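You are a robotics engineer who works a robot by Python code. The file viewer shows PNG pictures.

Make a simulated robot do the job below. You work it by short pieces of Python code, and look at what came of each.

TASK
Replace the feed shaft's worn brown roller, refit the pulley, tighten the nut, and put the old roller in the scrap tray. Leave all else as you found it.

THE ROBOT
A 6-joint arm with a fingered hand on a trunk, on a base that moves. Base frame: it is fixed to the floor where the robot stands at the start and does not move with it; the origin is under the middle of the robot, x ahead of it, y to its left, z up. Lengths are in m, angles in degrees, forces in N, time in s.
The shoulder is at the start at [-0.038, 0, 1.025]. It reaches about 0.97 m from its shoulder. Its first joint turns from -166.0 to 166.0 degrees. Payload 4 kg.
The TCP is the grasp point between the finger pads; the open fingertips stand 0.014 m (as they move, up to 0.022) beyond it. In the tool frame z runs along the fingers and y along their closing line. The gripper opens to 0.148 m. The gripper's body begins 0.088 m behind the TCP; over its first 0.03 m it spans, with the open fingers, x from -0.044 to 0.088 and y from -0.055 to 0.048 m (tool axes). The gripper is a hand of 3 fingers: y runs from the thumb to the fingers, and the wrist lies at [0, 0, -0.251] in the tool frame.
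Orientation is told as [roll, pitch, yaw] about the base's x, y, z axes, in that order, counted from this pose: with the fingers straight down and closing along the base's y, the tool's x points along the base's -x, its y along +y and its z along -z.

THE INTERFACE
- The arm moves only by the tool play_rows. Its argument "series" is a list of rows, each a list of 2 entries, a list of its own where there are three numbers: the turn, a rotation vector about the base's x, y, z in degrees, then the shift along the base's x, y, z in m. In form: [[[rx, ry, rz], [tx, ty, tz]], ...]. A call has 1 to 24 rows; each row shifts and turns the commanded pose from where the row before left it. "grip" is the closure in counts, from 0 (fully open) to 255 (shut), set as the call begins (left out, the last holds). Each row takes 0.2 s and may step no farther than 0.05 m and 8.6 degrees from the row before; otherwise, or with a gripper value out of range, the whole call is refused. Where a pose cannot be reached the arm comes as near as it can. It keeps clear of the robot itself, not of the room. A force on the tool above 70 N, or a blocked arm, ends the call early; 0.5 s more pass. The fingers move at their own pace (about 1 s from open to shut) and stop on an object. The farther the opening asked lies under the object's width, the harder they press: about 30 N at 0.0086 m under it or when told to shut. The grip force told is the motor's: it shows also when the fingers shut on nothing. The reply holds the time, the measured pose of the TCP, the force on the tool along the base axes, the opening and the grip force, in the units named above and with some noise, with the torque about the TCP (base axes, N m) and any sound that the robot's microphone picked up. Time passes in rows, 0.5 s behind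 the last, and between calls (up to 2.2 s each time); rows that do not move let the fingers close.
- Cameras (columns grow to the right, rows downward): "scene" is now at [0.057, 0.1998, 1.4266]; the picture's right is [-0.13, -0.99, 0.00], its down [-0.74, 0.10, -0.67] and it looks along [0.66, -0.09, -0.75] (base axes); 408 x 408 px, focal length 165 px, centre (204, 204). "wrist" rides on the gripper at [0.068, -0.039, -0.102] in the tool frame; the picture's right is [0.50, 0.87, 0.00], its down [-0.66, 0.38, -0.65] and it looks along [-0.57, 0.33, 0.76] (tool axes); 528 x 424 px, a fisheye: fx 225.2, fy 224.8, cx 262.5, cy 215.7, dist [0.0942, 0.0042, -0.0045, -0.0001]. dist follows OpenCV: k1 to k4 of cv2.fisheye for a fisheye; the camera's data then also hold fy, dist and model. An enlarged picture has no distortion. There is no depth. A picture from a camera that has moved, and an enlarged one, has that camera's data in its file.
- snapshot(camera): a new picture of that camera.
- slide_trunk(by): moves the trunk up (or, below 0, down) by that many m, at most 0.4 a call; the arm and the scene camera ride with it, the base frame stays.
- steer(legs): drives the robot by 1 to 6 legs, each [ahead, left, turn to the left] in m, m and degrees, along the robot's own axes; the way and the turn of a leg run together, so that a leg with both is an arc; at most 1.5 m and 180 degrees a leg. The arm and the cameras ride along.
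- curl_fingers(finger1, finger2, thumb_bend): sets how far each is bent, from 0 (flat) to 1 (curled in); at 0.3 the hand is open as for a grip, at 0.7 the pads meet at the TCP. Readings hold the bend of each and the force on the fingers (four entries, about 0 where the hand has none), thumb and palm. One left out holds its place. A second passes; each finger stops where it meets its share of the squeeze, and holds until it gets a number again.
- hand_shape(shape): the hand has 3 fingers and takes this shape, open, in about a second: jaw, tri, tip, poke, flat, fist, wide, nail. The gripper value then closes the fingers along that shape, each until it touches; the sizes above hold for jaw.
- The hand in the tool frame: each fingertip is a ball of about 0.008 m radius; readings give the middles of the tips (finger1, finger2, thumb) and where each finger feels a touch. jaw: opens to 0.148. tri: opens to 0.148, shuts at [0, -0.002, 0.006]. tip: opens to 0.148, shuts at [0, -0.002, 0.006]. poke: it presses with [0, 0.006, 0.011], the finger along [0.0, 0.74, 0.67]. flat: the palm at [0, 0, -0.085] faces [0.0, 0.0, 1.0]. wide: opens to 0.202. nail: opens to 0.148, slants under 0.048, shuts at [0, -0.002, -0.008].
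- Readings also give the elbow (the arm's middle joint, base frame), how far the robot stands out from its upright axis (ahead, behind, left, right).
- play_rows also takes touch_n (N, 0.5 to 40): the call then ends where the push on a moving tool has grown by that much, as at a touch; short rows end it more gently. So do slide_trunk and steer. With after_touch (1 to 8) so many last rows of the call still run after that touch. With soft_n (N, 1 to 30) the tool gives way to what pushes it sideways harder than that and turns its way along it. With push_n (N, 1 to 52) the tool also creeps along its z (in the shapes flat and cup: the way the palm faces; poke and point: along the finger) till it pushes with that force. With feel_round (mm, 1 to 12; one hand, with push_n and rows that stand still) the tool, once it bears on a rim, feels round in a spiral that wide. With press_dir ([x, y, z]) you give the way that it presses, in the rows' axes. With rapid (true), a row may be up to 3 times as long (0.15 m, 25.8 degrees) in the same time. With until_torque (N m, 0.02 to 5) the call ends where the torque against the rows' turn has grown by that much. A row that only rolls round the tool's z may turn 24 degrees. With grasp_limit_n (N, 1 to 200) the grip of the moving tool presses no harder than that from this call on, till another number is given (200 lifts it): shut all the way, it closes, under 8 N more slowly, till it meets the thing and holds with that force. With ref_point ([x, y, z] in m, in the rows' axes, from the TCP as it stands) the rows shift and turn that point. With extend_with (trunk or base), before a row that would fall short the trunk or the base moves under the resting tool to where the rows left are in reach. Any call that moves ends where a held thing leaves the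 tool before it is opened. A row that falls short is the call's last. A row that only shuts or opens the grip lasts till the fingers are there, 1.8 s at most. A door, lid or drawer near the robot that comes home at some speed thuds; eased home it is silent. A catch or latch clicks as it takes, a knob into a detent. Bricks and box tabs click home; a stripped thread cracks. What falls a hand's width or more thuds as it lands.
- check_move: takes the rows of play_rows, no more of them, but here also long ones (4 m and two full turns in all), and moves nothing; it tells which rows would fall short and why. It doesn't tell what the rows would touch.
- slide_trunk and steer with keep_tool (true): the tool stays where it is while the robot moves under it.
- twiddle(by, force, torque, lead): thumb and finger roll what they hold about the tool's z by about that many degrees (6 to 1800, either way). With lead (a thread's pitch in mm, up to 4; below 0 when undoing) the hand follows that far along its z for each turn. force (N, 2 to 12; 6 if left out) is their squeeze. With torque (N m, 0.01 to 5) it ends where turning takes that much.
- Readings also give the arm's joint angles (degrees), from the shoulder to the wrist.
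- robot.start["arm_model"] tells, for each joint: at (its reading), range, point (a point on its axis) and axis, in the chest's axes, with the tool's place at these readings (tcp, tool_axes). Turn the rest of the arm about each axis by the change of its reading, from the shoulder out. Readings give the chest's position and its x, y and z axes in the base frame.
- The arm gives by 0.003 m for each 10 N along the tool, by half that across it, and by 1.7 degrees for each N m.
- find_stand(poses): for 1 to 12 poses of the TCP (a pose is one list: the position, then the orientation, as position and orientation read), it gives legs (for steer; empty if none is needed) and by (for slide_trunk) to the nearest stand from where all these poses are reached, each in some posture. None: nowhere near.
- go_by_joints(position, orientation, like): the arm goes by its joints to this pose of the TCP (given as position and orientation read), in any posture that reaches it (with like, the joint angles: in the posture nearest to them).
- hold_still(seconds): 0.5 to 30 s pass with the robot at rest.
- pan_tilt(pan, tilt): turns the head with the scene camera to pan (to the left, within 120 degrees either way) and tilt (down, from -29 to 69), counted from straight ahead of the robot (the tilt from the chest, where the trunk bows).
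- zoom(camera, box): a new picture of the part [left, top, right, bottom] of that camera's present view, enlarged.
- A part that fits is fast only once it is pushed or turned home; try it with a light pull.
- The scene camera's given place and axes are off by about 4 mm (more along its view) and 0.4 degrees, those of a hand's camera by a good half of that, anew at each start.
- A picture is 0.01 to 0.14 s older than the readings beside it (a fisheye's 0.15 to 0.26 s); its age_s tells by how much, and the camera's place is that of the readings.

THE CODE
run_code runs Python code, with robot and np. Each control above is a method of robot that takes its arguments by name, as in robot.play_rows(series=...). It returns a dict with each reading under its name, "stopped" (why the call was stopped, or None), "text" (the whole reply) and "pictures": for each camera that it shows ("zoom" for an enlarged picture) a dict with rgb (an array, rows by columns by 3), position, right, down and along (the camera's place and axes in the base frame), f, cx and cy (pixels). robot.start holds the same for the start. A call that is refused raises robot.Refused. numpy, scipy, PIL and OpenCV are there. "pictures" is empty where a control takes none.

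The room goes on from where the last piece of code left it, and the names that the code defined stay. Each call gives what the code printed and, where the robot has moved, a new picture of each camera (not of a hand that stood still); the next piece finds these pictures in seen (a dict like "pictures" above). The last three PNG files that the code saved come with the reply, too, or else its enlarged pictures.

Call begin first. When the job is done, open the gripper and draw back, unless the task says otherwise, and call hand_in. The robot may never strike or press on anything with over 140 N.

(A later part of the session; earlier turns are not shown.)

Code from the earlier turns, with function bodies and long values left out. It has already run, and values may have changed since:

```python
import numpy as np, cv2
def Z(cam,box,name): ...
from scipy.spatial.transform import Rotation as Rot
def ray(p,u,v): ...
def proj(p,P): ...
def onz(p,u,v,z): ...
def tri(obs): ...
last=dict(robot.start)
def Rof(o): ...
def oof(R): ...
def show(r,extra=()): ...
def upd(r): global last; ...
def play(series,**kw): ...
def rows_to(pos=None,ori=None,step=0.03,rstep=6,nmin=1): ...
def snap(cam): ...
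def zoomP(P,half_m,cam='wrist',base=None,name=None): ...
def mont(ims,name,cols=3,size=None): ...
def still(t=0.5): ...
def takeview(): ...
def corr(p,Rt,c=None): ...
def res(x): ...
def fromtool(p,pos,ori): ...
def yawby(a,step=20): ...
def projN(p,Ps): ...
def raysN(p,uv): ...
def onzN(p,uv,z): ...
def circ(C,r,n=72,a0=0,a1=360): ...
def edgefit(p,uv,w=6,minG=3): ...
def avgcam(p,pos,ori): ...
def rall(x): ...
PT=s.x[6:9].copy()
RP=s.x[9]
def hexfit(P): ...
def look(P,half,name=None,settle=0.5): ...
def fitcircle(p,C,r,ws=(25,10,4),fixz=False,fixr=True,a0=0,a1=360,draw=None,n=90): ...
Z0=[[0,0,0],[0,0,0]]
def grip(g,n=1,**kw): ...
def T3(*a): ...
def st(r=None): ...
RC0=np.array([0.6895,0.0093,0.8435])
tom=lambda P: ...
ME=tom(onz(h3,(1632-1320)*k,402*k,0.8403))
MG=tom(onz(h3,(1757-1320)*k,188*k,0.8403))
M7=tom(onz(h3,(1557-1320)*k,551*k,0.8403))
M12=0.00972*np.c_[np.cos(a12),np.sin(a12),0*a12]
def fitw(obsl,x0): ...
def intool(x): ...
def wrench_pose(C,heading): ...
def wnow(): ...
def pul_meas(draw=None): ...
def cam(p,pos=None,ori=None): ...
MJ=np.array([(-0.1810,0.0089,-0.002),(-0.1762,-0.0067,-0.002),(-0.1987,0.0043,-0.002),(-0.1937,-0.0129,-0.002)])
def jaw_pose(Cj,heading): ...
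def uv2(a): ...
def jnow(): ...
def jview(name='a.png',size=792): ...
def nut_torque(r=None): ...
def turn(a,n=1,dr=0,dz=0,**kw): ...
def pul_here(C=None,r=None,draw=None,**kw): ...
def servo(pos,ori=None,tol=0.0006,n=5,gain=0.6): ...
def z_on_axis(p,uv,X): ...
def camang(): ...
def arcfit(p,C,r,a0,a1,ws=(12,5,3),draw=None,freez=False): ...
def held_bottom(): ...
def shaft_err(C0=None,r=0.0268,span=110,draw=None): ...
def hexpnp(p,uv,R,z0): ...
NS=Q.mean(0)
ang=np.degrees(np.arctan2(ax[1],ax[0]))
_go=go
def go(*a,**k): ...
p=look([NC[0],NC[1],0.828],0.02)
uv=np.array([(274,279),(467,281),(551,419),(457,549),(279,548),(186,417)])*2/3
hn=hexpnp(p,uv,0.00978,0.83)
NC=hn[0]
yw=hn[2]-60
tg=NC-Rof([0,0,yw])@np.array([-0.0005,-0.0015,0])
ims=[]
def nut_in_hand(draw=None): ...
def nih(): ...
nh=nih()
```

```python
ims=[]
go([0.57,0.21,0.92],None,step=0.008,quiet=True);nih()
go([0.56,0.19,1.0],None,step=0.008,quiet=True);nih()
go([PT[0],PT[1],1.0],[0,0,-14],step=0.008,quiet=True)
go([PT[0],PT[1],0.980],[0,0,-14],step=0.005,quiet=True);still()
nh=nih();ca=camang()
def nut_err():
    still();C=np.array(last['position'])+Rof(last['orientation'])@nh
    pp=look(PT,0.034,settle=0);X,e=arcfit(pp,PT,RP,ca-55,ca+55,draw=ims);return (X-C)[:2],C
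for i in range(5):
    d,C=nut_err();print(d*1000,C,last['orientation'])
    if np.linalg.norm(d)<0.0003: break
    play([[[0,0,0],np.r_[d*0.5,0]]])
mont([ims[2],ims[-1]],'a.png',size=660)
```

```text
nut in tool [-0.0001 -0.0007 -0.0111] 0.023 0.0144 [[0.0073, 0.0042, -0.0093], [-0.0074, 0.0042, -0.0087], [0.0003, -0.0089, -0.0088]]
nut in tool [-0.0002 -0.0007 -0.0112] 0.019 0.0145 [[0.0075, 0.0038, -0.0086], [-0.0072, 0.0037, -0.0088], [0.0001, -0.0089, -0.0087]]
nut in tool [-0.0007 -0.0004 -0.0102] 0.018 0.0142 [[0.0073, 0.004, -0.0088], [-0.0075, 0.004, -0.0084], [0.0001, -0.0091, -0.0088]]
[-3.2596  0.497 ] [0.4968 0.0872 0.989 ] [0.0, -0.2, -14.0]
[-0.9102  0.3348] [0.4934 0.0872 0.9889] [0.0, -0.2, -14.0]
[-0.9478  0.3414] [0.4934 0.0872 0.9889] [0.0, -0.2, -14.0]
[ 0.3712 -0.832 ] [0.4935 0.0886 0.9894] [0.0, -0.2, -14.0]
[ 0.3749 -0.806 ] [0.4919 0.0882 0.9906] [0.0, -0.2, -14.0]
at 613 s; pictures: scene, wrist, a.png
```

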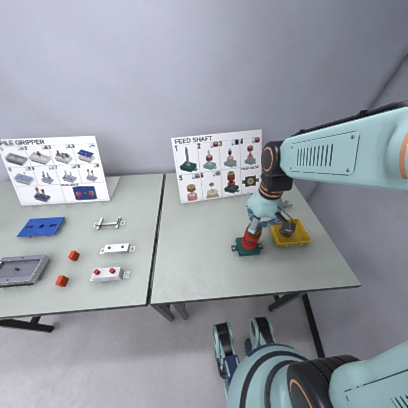

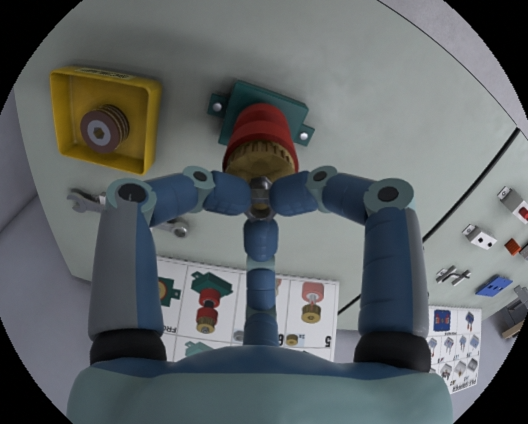

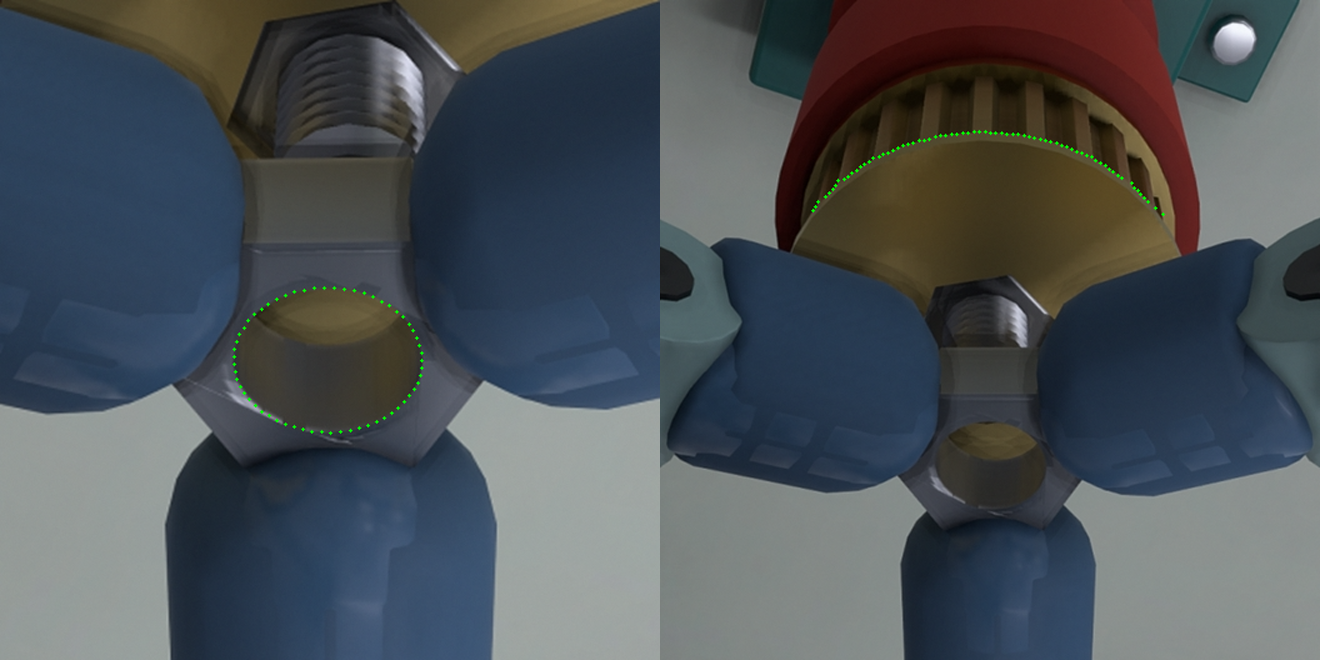

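```python
still();ims=[];nh=nih();C=np.array(last['position'])+Rof(last['orientation'])@nh
p=look([PT[0],PT[1],0.977],0.016,settle=0);im=p['rgb'].copy()
for u in projN(p,circ([C[0],C[1],PT[2]],0.0084,6,56.7,416.7)): cv2.circle(im,(int(u[0]),int(u[1])),2,(255,0,0),-1)
for u in projN(p,circ([C[0],C[1],0.9767],0.0038,30)): cv2.circle(im,(int(u[0]),int(u[1])),1,(255,0,0),-1)
mont([im],'a.png',size=1056);print(C,last['position'])
```

```text
nut in tool [-0.0005 -0.0008 -0.0105] 0.047 0.0137 [[0.0069, 0.0035, -0.0087], [-0.0074, 0.0044, -0.0084], [-0.0006, -0.0095, -0.0083]]
[0.4932 0.0876 0.9897] [0.4929, 0.0885, 0.9792]
at 613 s; pictures: scene, wrist, a.png
```

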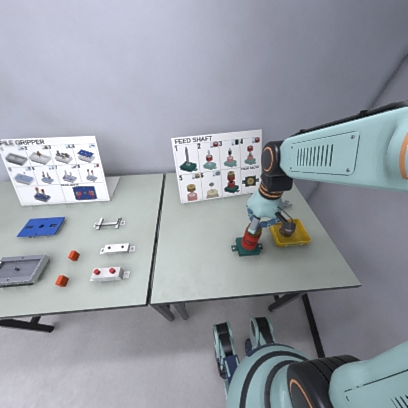

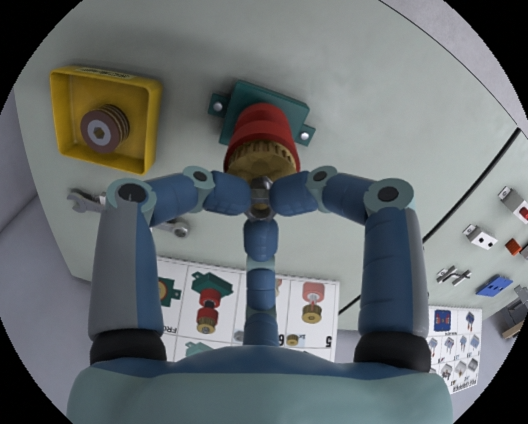

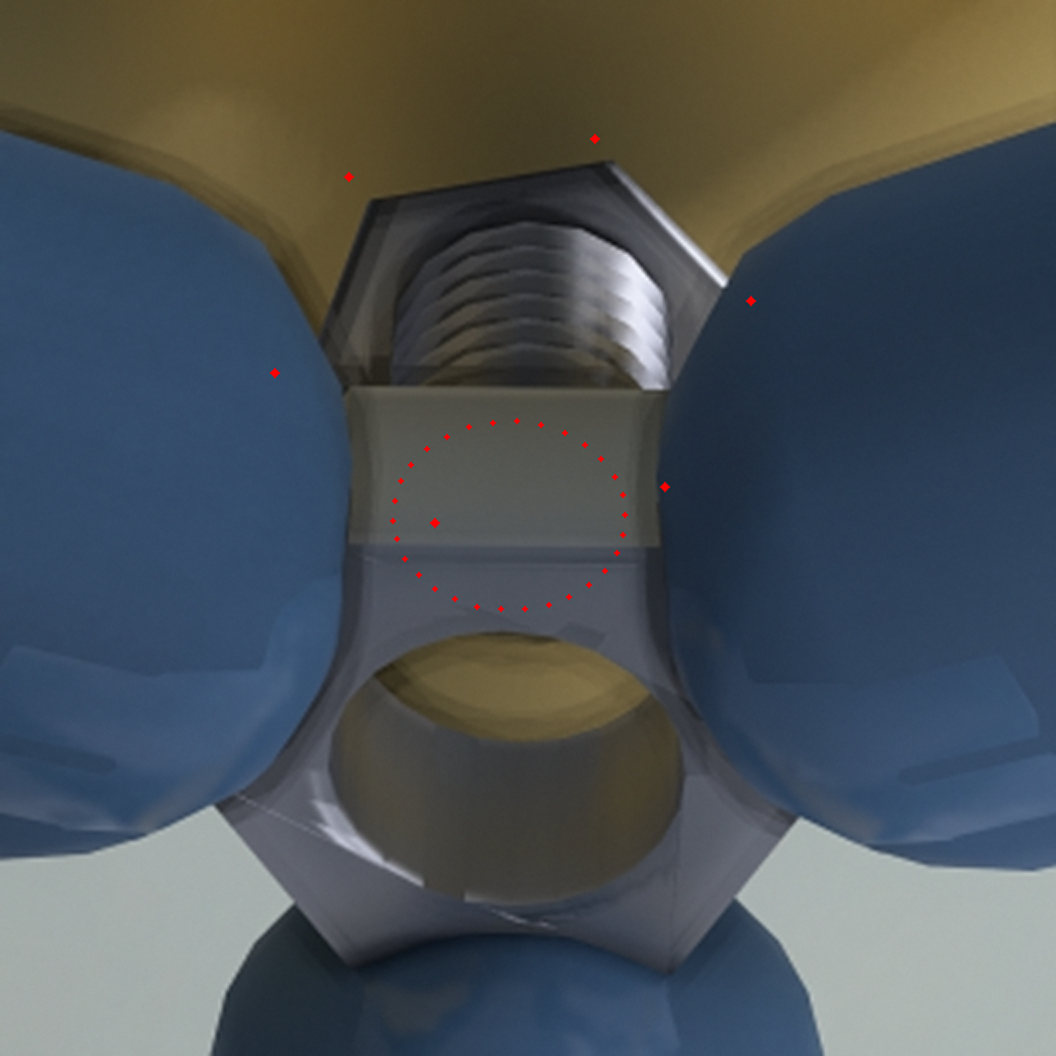

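```python
A=onzN(p,np.array([(372,200),(610,161)])*0.5,PT[2]).mean(0)-onzN(p,np.array([(349,177),(595,139)])*0.5,PT[2]).mean(0);print(A)
play([[[0,0,0],A*0.8*[1,1,0]+[0,0,-0.003]]]);still()
def nutpic():
    global nh
    nh=nih();C=np.array(last['position'])+Rof(last['orientation'])@nh
    p=look([PT[0],PT[1],0.975],0.016,settle=0);im=p['rgb'].copy()
    for u in projN(p,circ([C[0],C[1],PT[2]],0.0084,6,56.7,416.7)): cv2.circle(im,(int(u[0]),int(u[1])),2,(255,0,0),-1)
    print('nut top',C);return im,p
i1,p=nutpic()
r=play([[[0,0,0],[0,0,-0.0005]]]*16,touch_n=1.2);st();still();st()
i2,p=nutpic();mont([i1,i2],'a.png',size=792)
```

```text
[0.0007 0.0008 0.    ]
nut in tool [-0.0006 -0.0007 -0.0104] 0.049 0.0137 [[0.0072, 0.0045, -0.0092], [-0.0073, 0.0041, -0.0077], [0.0004, -0.0088, -0.0081]]
nut top [0.4929 0.0879 0.9856]
pos [0.4934, 0.0883, 0.9727] [0.0, -0.2, -14.0] F [0.4, 0.7, 0.7] T [-0.02, 0.0, -0.04] op 0.0137 4.8 ff [4.7, 4.6, 0.1, 0.0, 4.0, 0.0] tips [[0.0119, 0.0067, -0.0092], [-0.0116, 0.0068, -0.0088], [-0.0004, -0.0143, -0.0083]] touch [[0.0075, 0.0042, -0.0084], [-0.0065, 0.0043, -0.0081], [-0.0001, -0.0092, -0.0085]] stopped in row 10: the force on the tool changed by as much as was asked; the commanded pose now lies on the row's line, as far along as the tool got
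pos [0.4934, 0.0883, 0.9727] [0.0, -0.2, -14.0] F [0.18, 0.45, 0.86] T [-0.02, 0.02, 0.01] op 0.0137 5.0 ff [4.8, 4.6, 0.1, 0.0, 3.9, 0.0] tips [[0.0119, 0.0067, -0.0092], [-0.0116, 0.0068, -0.0088], [-0.0004, -0.0143, -0.0083]] touch [[0.0075, 0.0034, -0.0081], [-0.0069, 0.0039, -0.0079], [0.0001, -0.009, -0.0078]] None
nut in tool [-0.0004 -0.0008 -0.0109] 0.083 0.0137 [[0.0075, 0.0034, -0.0081], [-0.0069, 0.0039, -0.0079], [0.0001, -0.009, -0.0078]]
nut top [0.4936 0.0875 0.9837]
at 617 s; pictures: scene, wrist, a.png
```

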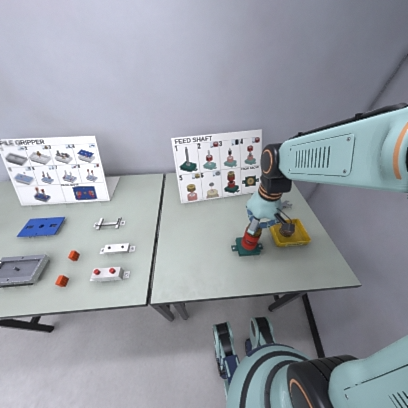

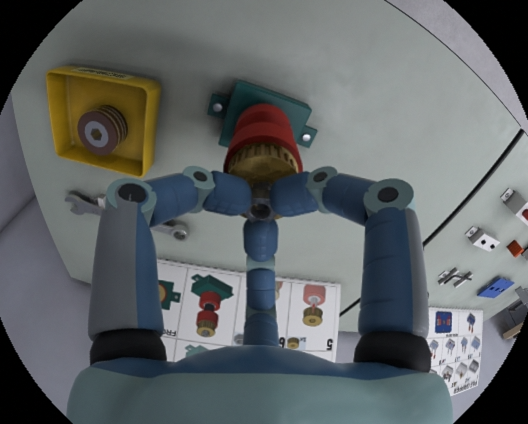

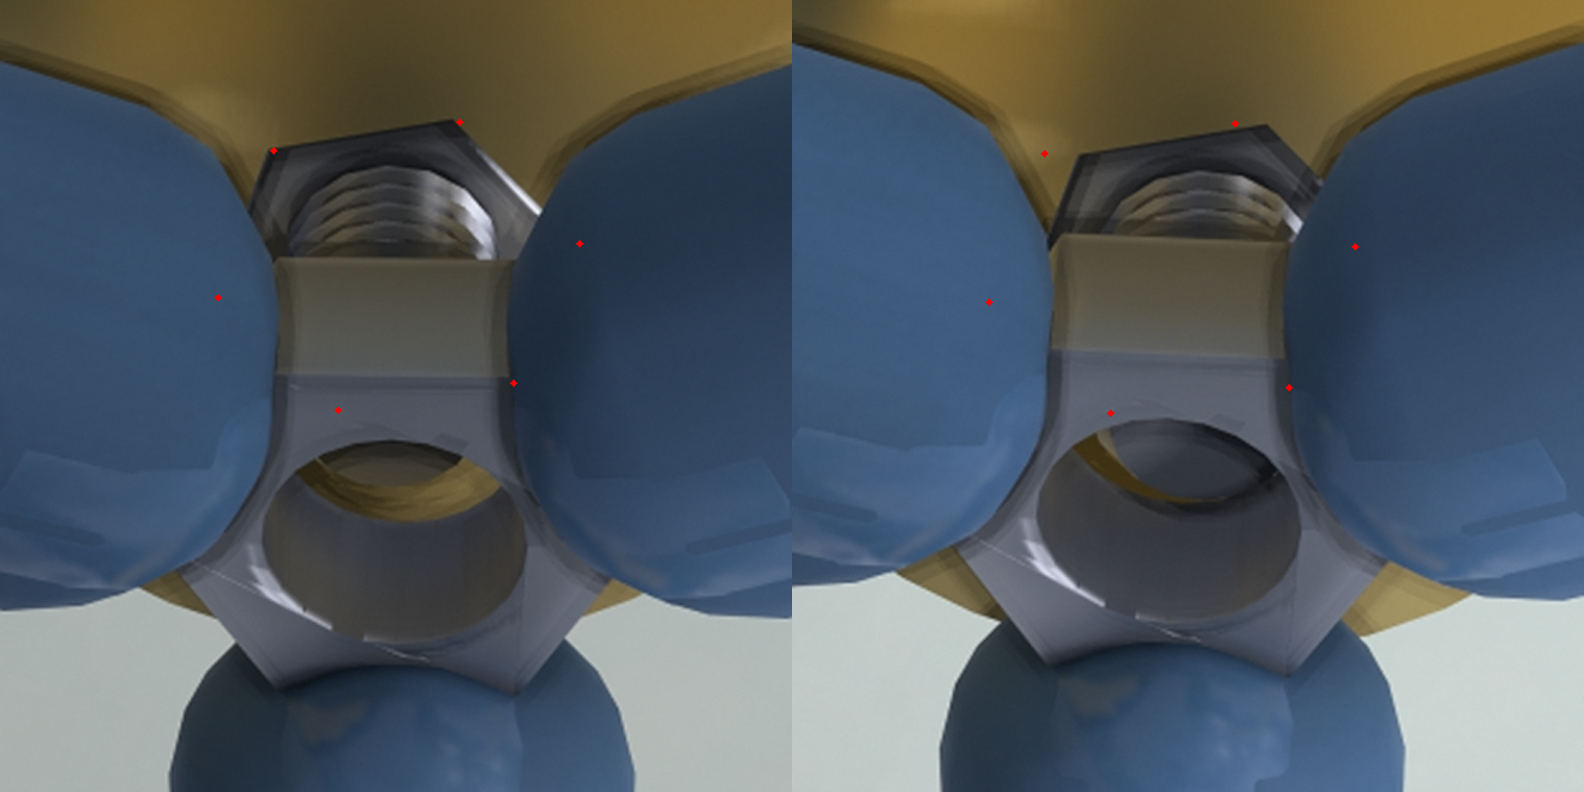

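```python
A=onzN(p,np.array([(1080-792,156),(1268-792,125)])*2/3,PT[2]).mean(0)-onzN(p,np.array([(1045-792,154),(1235-792,124)])*2/3,PT[2]).mean(0);print(A)
play([[[0,0,0],A*0.3*[1,1,0]]]*2);still();st()
i1,p=nutpic()
r=play([[[0,0,0],[0,0,-0.0005]]]*10,touch_n=1.2);st();still();st()
i2,p=nutpic();mont([i1,i2],'a.png',size=792)
```

```text
[-0.0003  0.0014  0.    ]
pos [0.4932, 0.0898, 0.972] [0.0, -0.2, -14.0] F [0.67, 0.31, 0.17] T [0.01, 0.03, 0.0] op 0.0134 5.1 ff [3.3, 4.4, 0.1, 0.0, 3.6, 0.1] tips [[0.0134, 0.0067, -0.0081], [-0.0112, 0.0065, -0.0081], [-0.0004, -0.0143, -0.0083]] touch [[0.0075, 0.0044, -0.0089], [-0.0072, 0.0042, -0.0079], [-0.0004, -0.0091, -0.0088]] None
nut in tool [-0.0006 -0.0007 -0.0106] 0.064 0.0134 [[0.0075, 0.0044, -0.0089], [-0.0072, 0.0042, -0.0079], [-0.0004, -0.0091, -0.0088]]
nut top [0.4936 0.089  0.9826]
pos [0.4913, 0.0893, 0.9709] [0.0, -0.2, -14.0] F [1.3, -0.2, -0.2] T [0.01, 0.05, 0.01] op 0.0136 4.0 ff [2.8, 4.6, 0.0, 0.0, 3.0, 0.0] tips [[0.0125, 0.0065, -0.008], [-0.0132, 0.0079, -0.0081], [-0.0004, -0.0143, -0.0083]] touch [[0.0074, 0.0047, -0.0082], [-0.0083, 0.004, -0.0082], [-0.0007, -0.0086, -0.0079]] stopped in row 5: the force on the tool changed by as much as was asked; the commanded pose now lies on the row's line, as far along as the tool got
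pos [0.4912, 0.0894, 0.9708] [0.0, -0.2, -14.0] F [2.03, -0.2, 0.33] T [-0.02, 0.01, 0.0] op 0.0136 5.4 ff [2.8, 4.9, 0.0, 0.0, 2.9, 0.0] tips [[0.0125, 0.0065, -0.008], [-0.0132, 0.0079, -0.0081], [-0.0004, -0.0143, -0.0083]] touch [[0.0067, 0.0044, -0.0078], [-0.0076, 0.0034, -0.0083], [-0.0002, -0.0086, -0.0079]] None
nut in tool [-0.0014 -0.0002 -0.0102] 0.021 0.0136 [[0.0067, 0.0044, -0.0078], [-0.0076, 0.0034, -0.0083], [-0.0002, -0.0086, -0.0079]]
nut top [0.4925 0.0889 0.981 ]
at 620 s; pictures: scene, wrist, a.png
```

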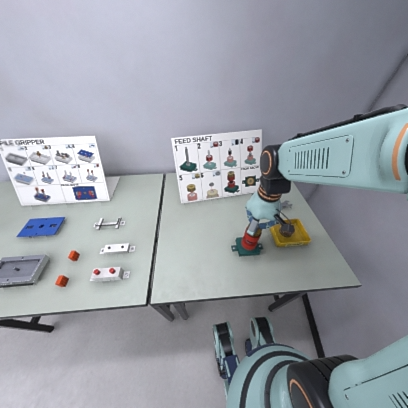

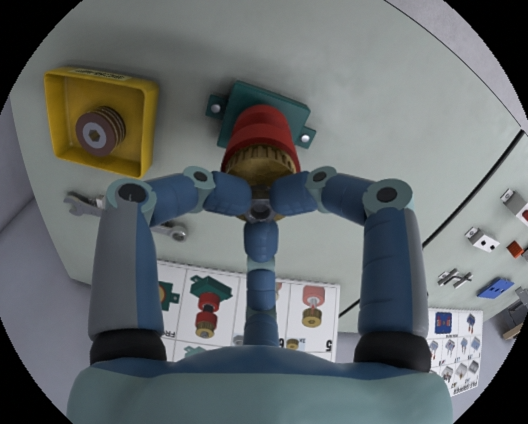

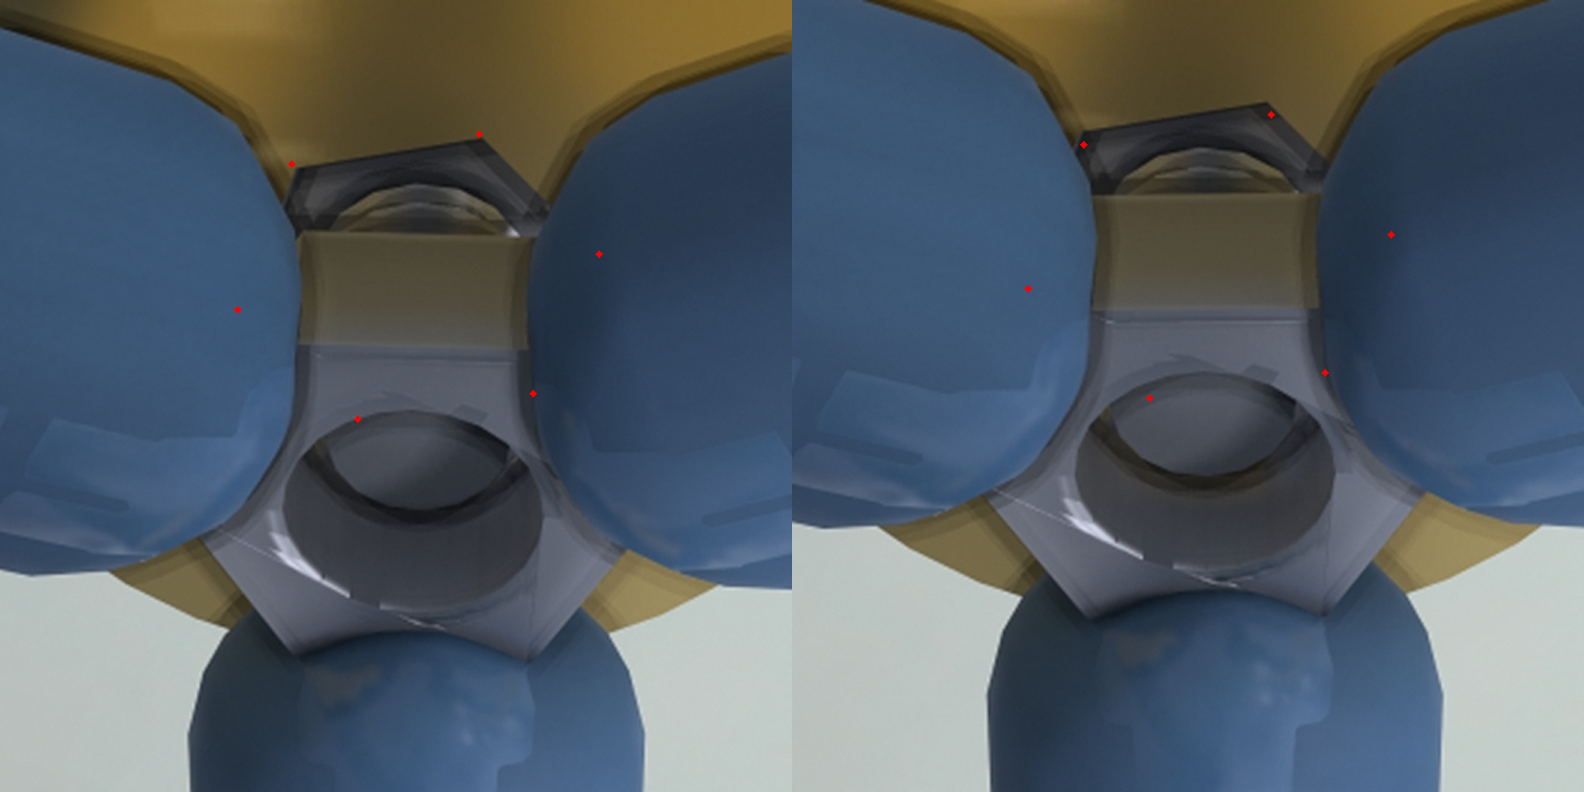

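```python
play([[[0,0,0],[0.0006,0,0]]]*2);still();st()
r=play([[[0,0,0],[0,0,-0.0003]]]*8,touch_n=1.2);still();st()
i1,p=nutpic()
r=upd(robot.twiddle(by=360,force=5,lead=1.5,torque=0.1));st();print(r['text'][-150:])
still();p=look([PT[0],PT[1],0.975],0.018,settle=0);mont([i1,p],'a.png',size=792)
```

```text
pos [0.4936, 0.0882, 0.9703] [0.0, -0.2, -14.0] F [-0.02, -0.09, -0.14] T [0.0, 0.0, 0.01] op 0.0138 4.8 ff [3.1, 4.2, 0.1, 0.0, 3.2, 0.1] tips [[0.0132, 0.0068, -0.0078], [-0.0132, 0.0079, -0.0081], [-0.0004, -0.0143, -0.0083]] touch [[0.0067, 0.004, -0.0077], [-0.007, 0.0039, -0.0078], [0.0004, -0.0086, -0.0073]] None
pos [0.4933, 0.0889, 0.9702] [0.0, -0.2, -14.0] F [-0.69, 0.05, -0.11] T [0.01, -0.01, -0.03] op 0.0138 4.7 ff [3.2, 4.3, 0.0, 0.0, 3.2, 0.1] tips [[0.0132, 0.0068, -0.0078], [-0.0113, 0.0076, -0.0079], [-0.0004, -0.0143, -0.0083]] touch [[0.0068, 0.0039, -0.0077], [-0.0067, 0.0041, -0.0081], [0.0003, -0.0087, -0.0081]] None
nut in tool [-0.0008 -0.0003 -0.0101] 0.032 0.0138 [[0.0068, 0.0039, -0.0077], [-0.0067, 0.0041, -0.0081], [0.0003, -0.0087, -0.0081]]
nut top [0.494  0.0884 0.9803]
pos [0.493, 0.0882, 0.9692] [-0.3, 0.2, 166.0] F [0.0, -0.23, -0.02] T [-0.01, -0.01, 0.01] op 0.023 0.0 ff [0.0, 0.0, 0.0, 0.0, 0.1, 0.0] tips [[0.0165, 0.0088, -0.0076], [-0.0164, 0.0109, -0.0087], [-0.0004, -0.0192, -0.0082]] touch None None

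chest axes: [[0.9822, -0.0095, -0.1876], [0.0097, 1.0, 0.0], [0.1876, -0.0018, 0.9822]]
head pan, tilt: [-7.4, 48.3]
fingers rolled: 360.0
strokes: 3
at 642 s; pictures: scene, wrist, a.png
```

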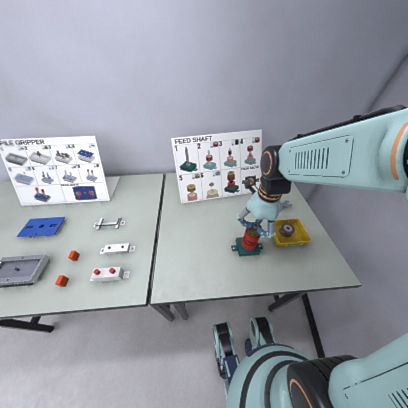

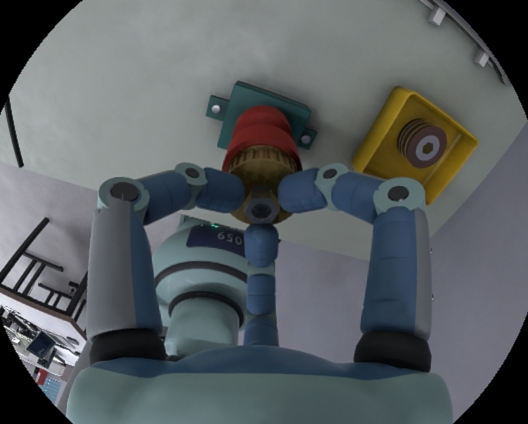

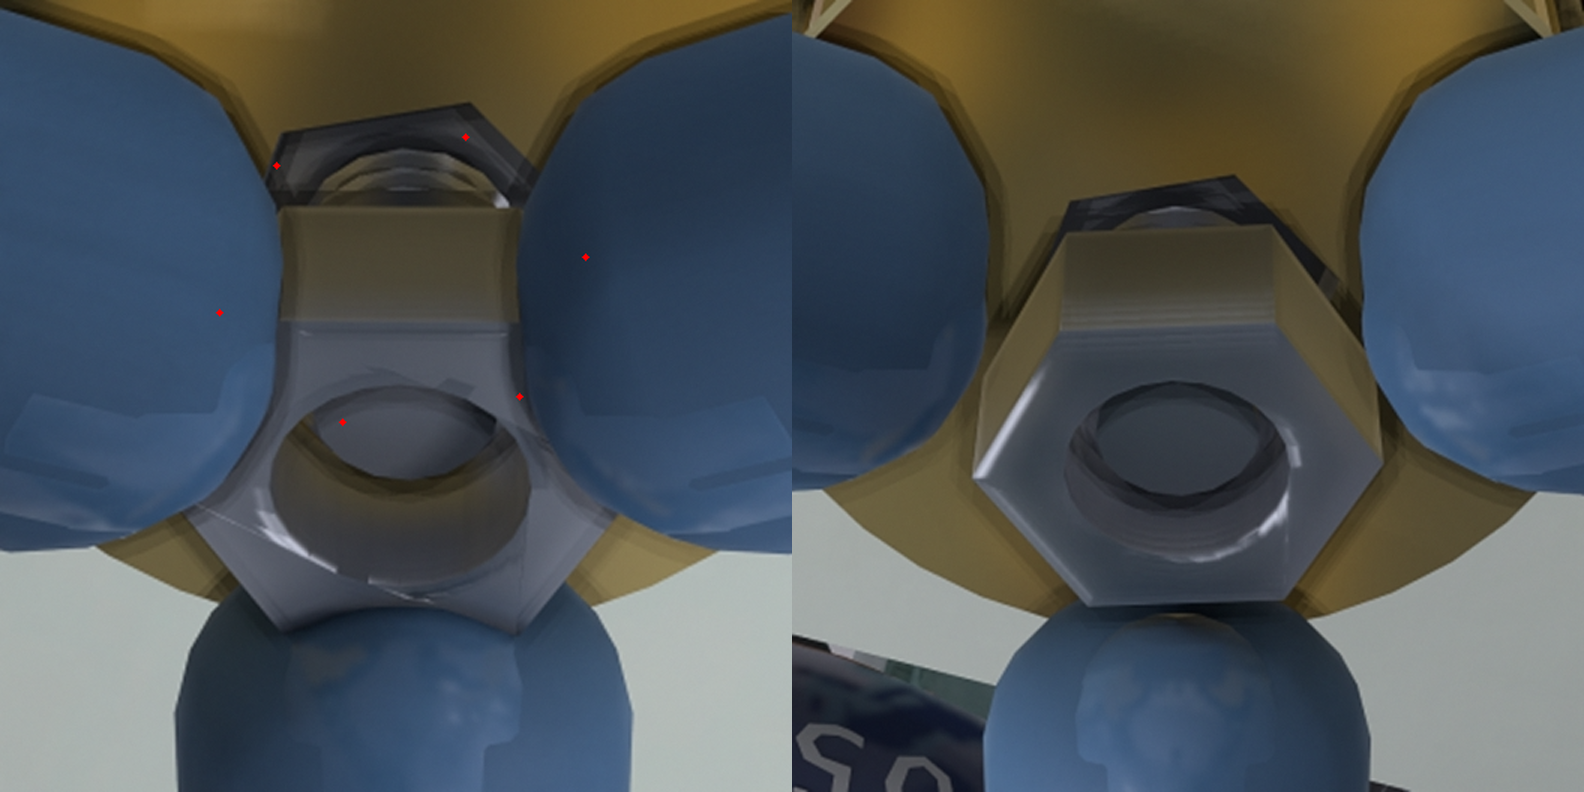

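```python
X,e=arcfit(look(PT,0.034,settle=0),PT,RP,camang()-55,camang()+55)
r=upd(robot.twiddle(by=720,force=5,lead=1.5,torque=0.1));st();print(r['text'][-150:])
still();p=look([PT[0],PT[1],0.972],0.018,settle=0)
r=upd(robot.twiddle(by=720,force=6,lead=1.5,torque=0.1));st();print(r['text'][-200:])
still();p2=look([PT[0],PT[1],0.972],0.018,settle=0);mont([p,p2],'a.png',size=792)
```

```text
pos [0.4942, 0.0887, 0.9638] [0.2, 0.5, 165.3] F [-0.13, 0.04, -0.04] T [0.0, -0.02, -0.02] op 0.0231 0.0 ff [0.1, 0.0, 0.0, 0.1, 0.0, 0.1] tips [[0.0165, 0.0089, -0.0079], [-0.0164, 0.0109, -0.0087], [0.0003, -0.0197, -0.0092]] touch None None

chest axes: [[0.9822, -0.0095, -0.1876], [0.0097, 1.0, 0.0], [0.1876, -0.0018, 0.9822]]
head pan, tilt: [-7.4, 48.3]
fingers rolled: 720.0
strokes: 5
pos [0.4928, 0.0879, 0.9632] [0.4, 0.6, -176.5] F [0.15, 0.13, 0.39] T [0.0, 0.0, 0.02] op 0.0202 0.0 ff [0.2, 0.0, 0.0, 0.1, 0.1, 0.0] tips [[0.0173, 0.0066, -0.0085], [-0.0152, 0.0108, -0.0094], [0.0002, -0.0178, -0.0086]] touch None the twist at the wrist rose to the torque asked for
: [[0.9822, -0.0095, -0.1876], [0.0097, 1.0, 0.0], [0.1876, -0.0018, 0.9822]]
head pan, tilt: [-7.4, 48.3]
fingers rolled: 694.0
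strokes: 7
stopped: the twist at the wrist rose to the torque asked for
at 750 s; pictures: scene, wrist, a.png
```

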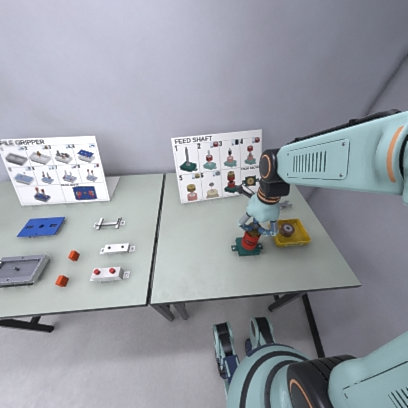

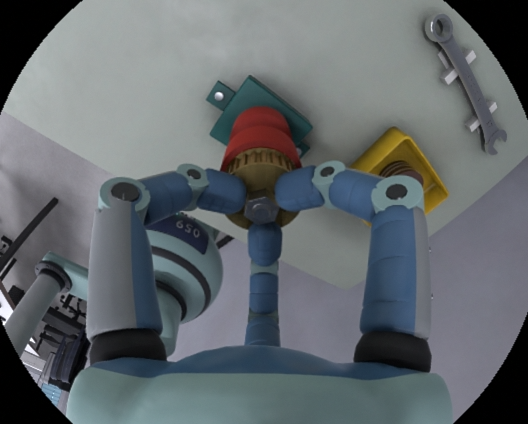

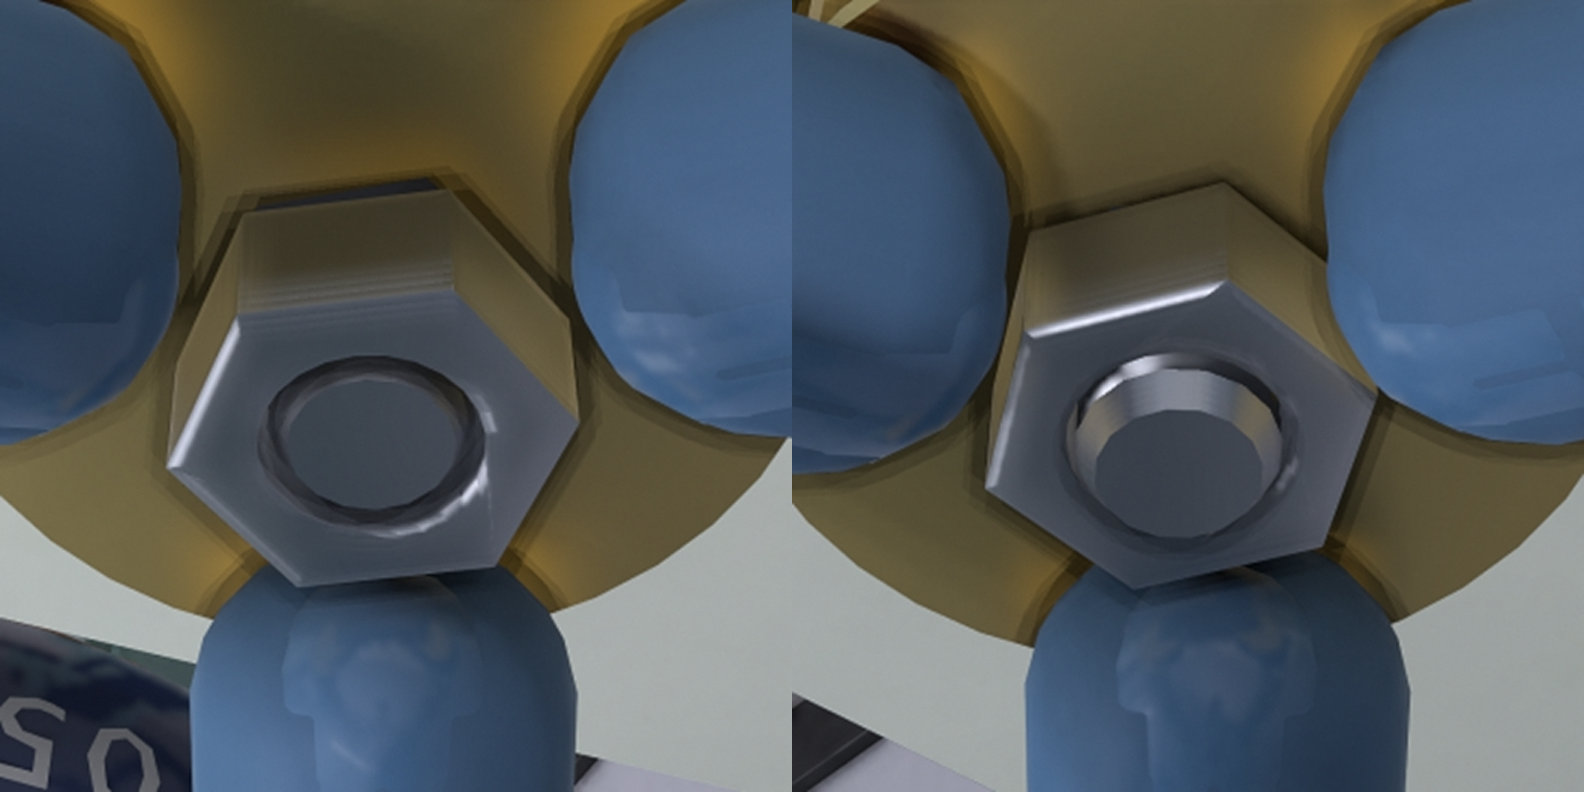

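```python
play([[[0,0,0],[0,0,0.001]]]);grip(195)
play([[[0,0,0],[0,0,0.008]]]*5,touch_n=4)
upd(robot.hand_shape(shape='jaw'))
go([PT[0],PT[1],1.01],[0,0,-150],rstep=8,quiet=True)
ims=[];X,p=pul_here(draw=ims);print(X);pz=look(PT+[0,0,0.006],0.02,settle=0);mont([ims[0],pz],'a.png',size=792)
```

```text
[0.4938 0.0884 0.9678]
at 756 s; pictures: scene, wrist, a.png
```

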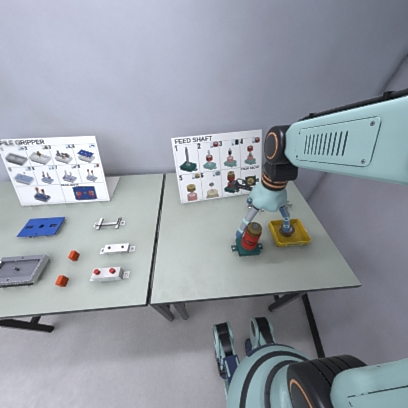

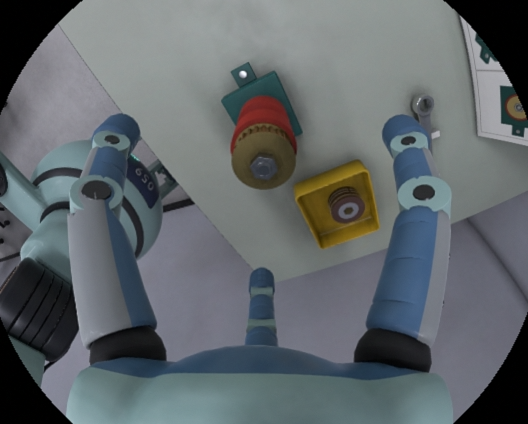

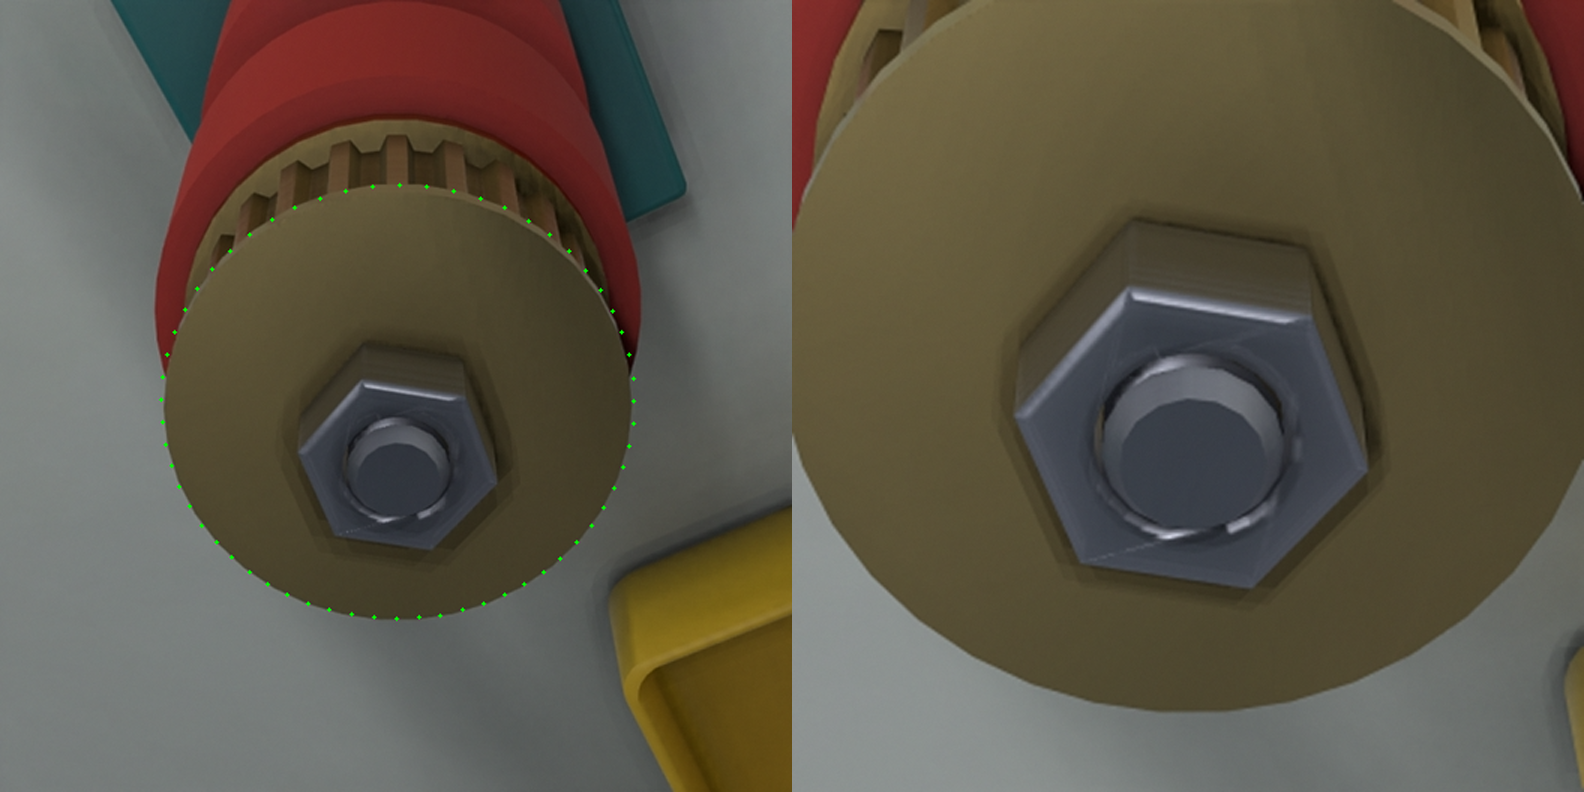

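```python
uv=(np.array([(1128,285),(1313,315),(1368,470),(1254,588),(1080,563),(1015,416)])-[792,0])*2/3
hn=hexpnp(pz,uv,0.00978,0.974);print(hn,hexfit(onzN(pz,uv,0.974)));NA2=hn[2]
go([0.62,-0.04,1.02],[0,0,-93.5],rstep=8,grip=186,quiet=True)
go([0.688,-0.085,0.95],[0,0,-93.5],quiet=True)
go([0.688,-0.085,0.88],[0,0,-93.5],step=0.02,quiet=True)
h3b=look([0.683,-0.087,0.84],0.055);hrb=look([0.6885,0.009,0.845],0.02,settle=0);mont([h3b,hrb],'a.png',size=792)
```

```text
(array([0.4933, 0.0875, 0.9748]), np.float64(0.009780000000000013), np.float64(20.543941916996843)) (array([0.493 , 0.0871, 0.974 ]), np.float64(0.009837572798604357), np.float64(20.543941916996836))
at 761 s; pictures: scene, wrist, a.png
```

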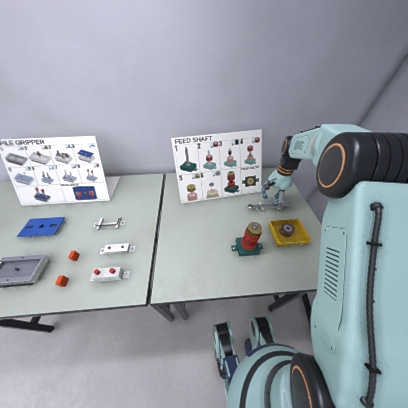

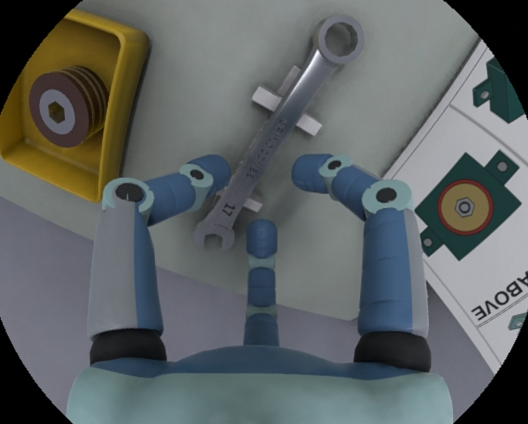

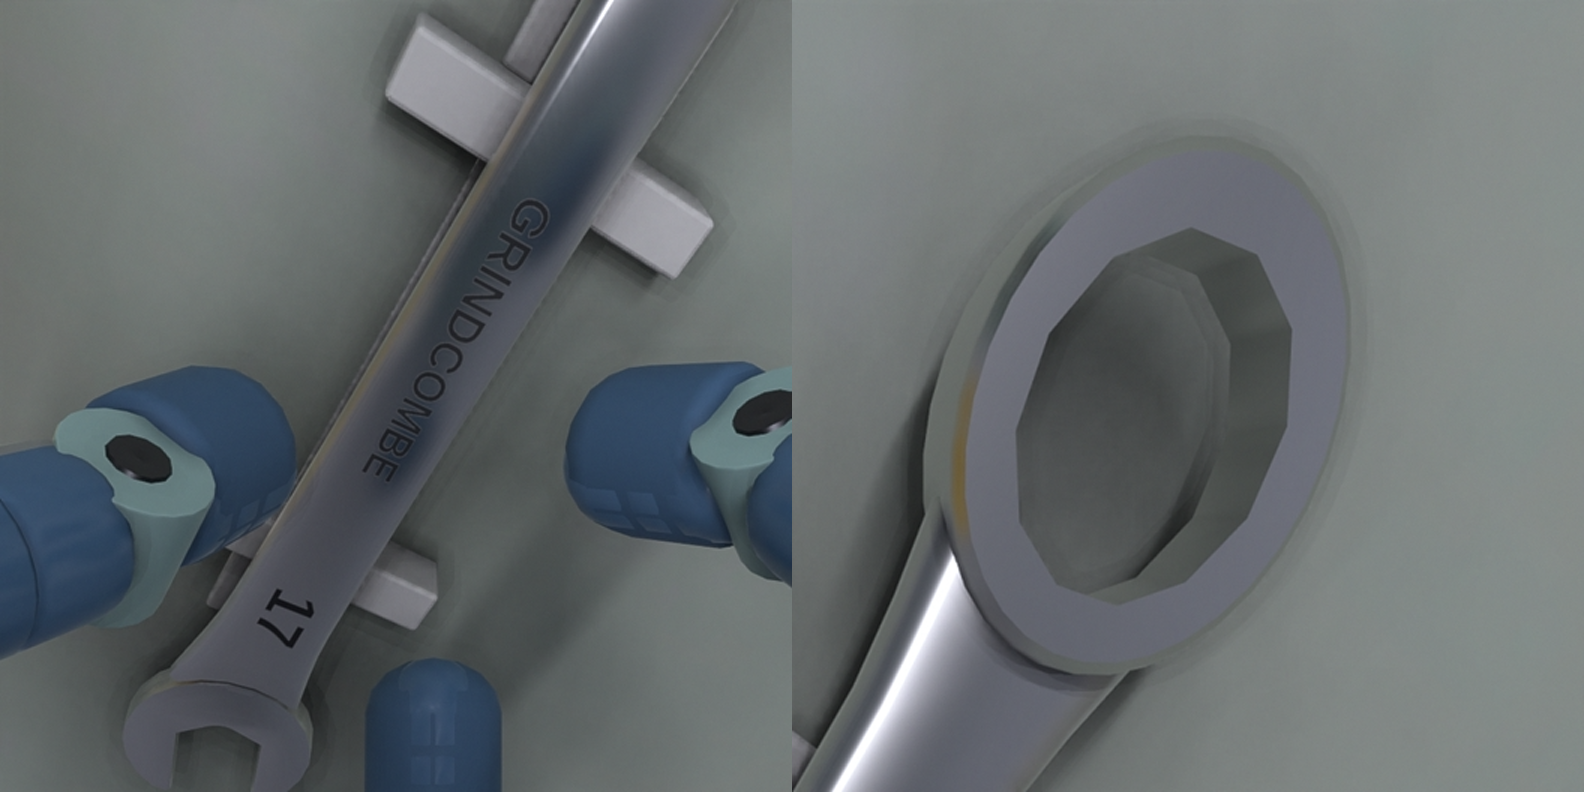

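```python
k=2/3
uvc=(np.array([(1191,227),(1257,255),(1292,332),(1287,428),(1247,517),(1186,581),(1118,604),(1057,584),(1019,522),(1016,431),(1049,332),(1116,257)])-[792,0])*k
t=fitw([(hrb,M12,uvc,1),(h3b,[MG,ME,M7,MJ[0],MJ[1]],np.array([(531,217),(379,470),(293,650),(176,733),(261,745)])*k,1)],np.r_[RC0,0,0,np.radians(86.5)])
eu=Rot.from_rotvec(t.x[3:]).as_euler('ZYX',degrees=True);print(t.x[:3],eu,t.fun.std())
Rr=Rot.from_rotvec(t.x[3:]).as_matrix();G=t.x[:3]+Rr@[-0.0945,0,-0.006];print(G)
tg=np.array([G[0]+0.0050,-0.0842,0.839]);yw=eu[0]-180
grip(190)
go(tg+[0,0,0.015],[0,0,yw],step=0.01,quiet=True);servo(tg+[0,0,0.010],[0,0,yw],tol=0.001,n=3)
r=_go(tg,None,step=0.002,touch_n=3,quiet=True);st()
h=look([0.683,-0.085,0.84],0.055,'a.png');st()
```

```text
[0.6885 0.0105 0.8425] [87.5628  0.0492  1.2396] 0.9291117981302169
[ 0.6843 -0.0839  0.8366]
servo 2 [0.6879, -0.084, 0.849] [-0.1, -0.1, -92.4]
pos [0.6889, -0.083, 0.8395] [-0.1, -0.1, -92.4] F [0.3, 0.2, 0.2] T [-0.01, 0.0, -0.01] op 0.0367 0.1 ff [0.0, 0.1, 0.0, 0.0, 0.0, 0.0] tips [[0.0226, 0.0131, 0.0059], [-0.0227, 0.0132, 0.0058], [-0.0004, -0.0272, 0.0062]] touch None None
pos [0.6889, -0.0831, 0.8397] [-0.1, -0.1, -92.4] F [0.1, -0.07, -0.04] T [-0.01, 0.01, 0.0] op 0.0367 0.1 ff [0.0, 0.0, 0.1, 0.0, 0.1, 0.0] tips [[0.0226, 0.0131, 0.0059], [-0.0227, 0.0132, 0.0058], [-0.0004, -0.0272, 0.0062]] touch None None
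at 766 s; pictures: scene, wrist, a.png
```

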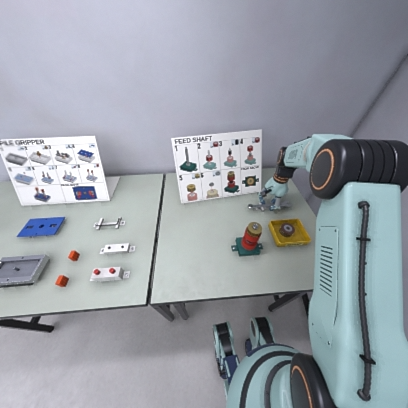

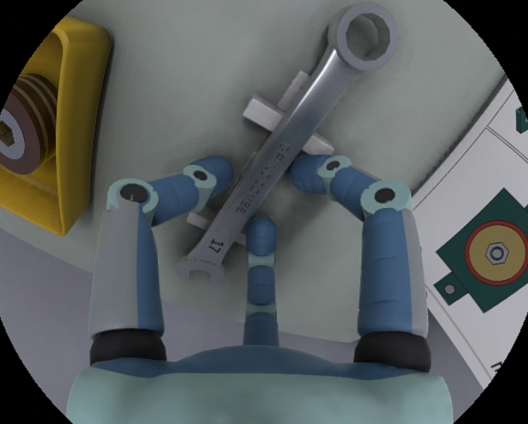

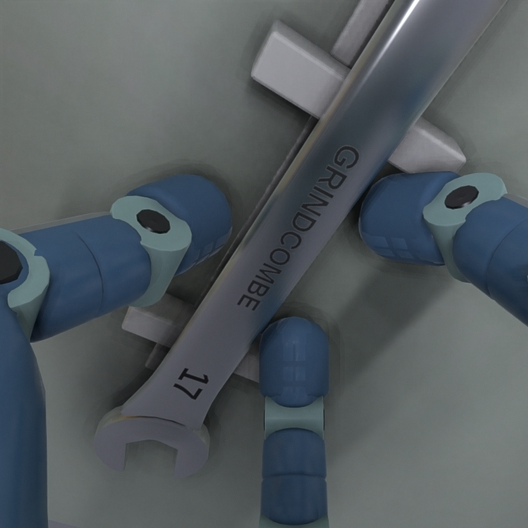

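```python
play([[[0,0,0],[0,-0.0008,-0.0008]]])
grip(203,grasp_limit_n=200);st()
for g in (212,220): grip(g);st()
grip(255,n=3);st()
r=play([[[0,0,0],[0,0,0.005]]]*5);still(1.5);st()
c=cam(robot.zoom(camera='wrist',box=[330,0,420,90])['pictures']['zoom'])
a=cam(robot.zoom(camera='wrist',box=[170,110,330,290])['pictures']['zoom'])
mont([c,a],'a.png',size=792)
```

```text
pos [0.6898, -0.0853, 0.839] [-0.1, -0.1, -92.4] F [0.27, 0.06, -0.28] T [0.01, 0.02, 0.03] op 0.0301 0.0 ff [0.0, 0.1, 0.1, 0.1, 0.0, 0.0] tips [[0.0195, 0.0119, 0.0058], [-0.0196, 0.0116, 0.006], [0.0001, -0.0235, 0.0065]] touch None None
pos [0.6898, -0.0853, 0.8388] [-0.1, -0.1, -92.4] F [-0.2, -0.1, 0.11] T [0.03, 0.01, -0.01] op 0.0246 4.3 ff [3.9, 4.1, 0.0, 0.0, 8.0, 0.0] tips [[0.0097, 0.0094, 0.0024], [-0.0106, 0.0094, 0.0027], [-0.0002, -0.0204, 0.0063]] touch [[0.0093, 0.0026, 0.0025], [-0.01, 0.0034, 0.0028], [0.0006, -0.0155, 0.0051]] None
pos [0.6898, -0.0853, 0.8386] [-0.1, -0.1, -92.4] F [0.18, 0.27, 0.04] T [-0.01, 0.0, 0.0] op 0.0236 14.8 ff [12.0, 11.6, 0.0, 0.0, 15.7, 0.0] tips [[0.0062, 0.0072, 0.0013], [-0.0063, 0.008, 0.0012], [-0.0007, -0.0209, 0.0062]] touch [[0.0043, 0.0039, 0.0011], [-0.0048, 0.0037, 0.0017], [-0.0001, -0.0154, 0.0054]] None
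pos [0.6898, -0.0853, 0.8386] [-0.1, -0.1, -92.4] F [-0.15, 0.17, -0.09] T [0.0, -0.02, -0.01] op 0.0238 30.1 ff [27.0, 25.6, 0.0, 0.1, 28.2, 0.0] tips [[0.0061, 0.007, -0.0001], [-0.005, 0.0074, -0.0002], [0.0001, -0.0193, 0.0048]] touch [[0.0028, 0.0051, 0.0018], [-0.0034, 0.0049, 0.0021], [0.0001, -0.0158, 0.0034]] None
pos [0.69, -0.0859, 0.8634] [-0.1, -0.1, -92.4] F [0.15, 0.1, -1.45] T [-0.01, 0.01, 0.0] op 0.0238 30.3 ff [27.3, 25.6, 0.1, 0.0, 28.2, 0.0] tips [[0.0048, 0.0063, 0.0], [-0.005, 0.0074, -0.0002], [0.0001, -0.0193, 0.0048]] touch [[0.0023, 0.0052, 0.002], [-0.0034, 0.0055, 0.0018], [0.0005, -0.0146, 0.0039]] None
at 773 s; pictures: scene, wrist, a.png
```

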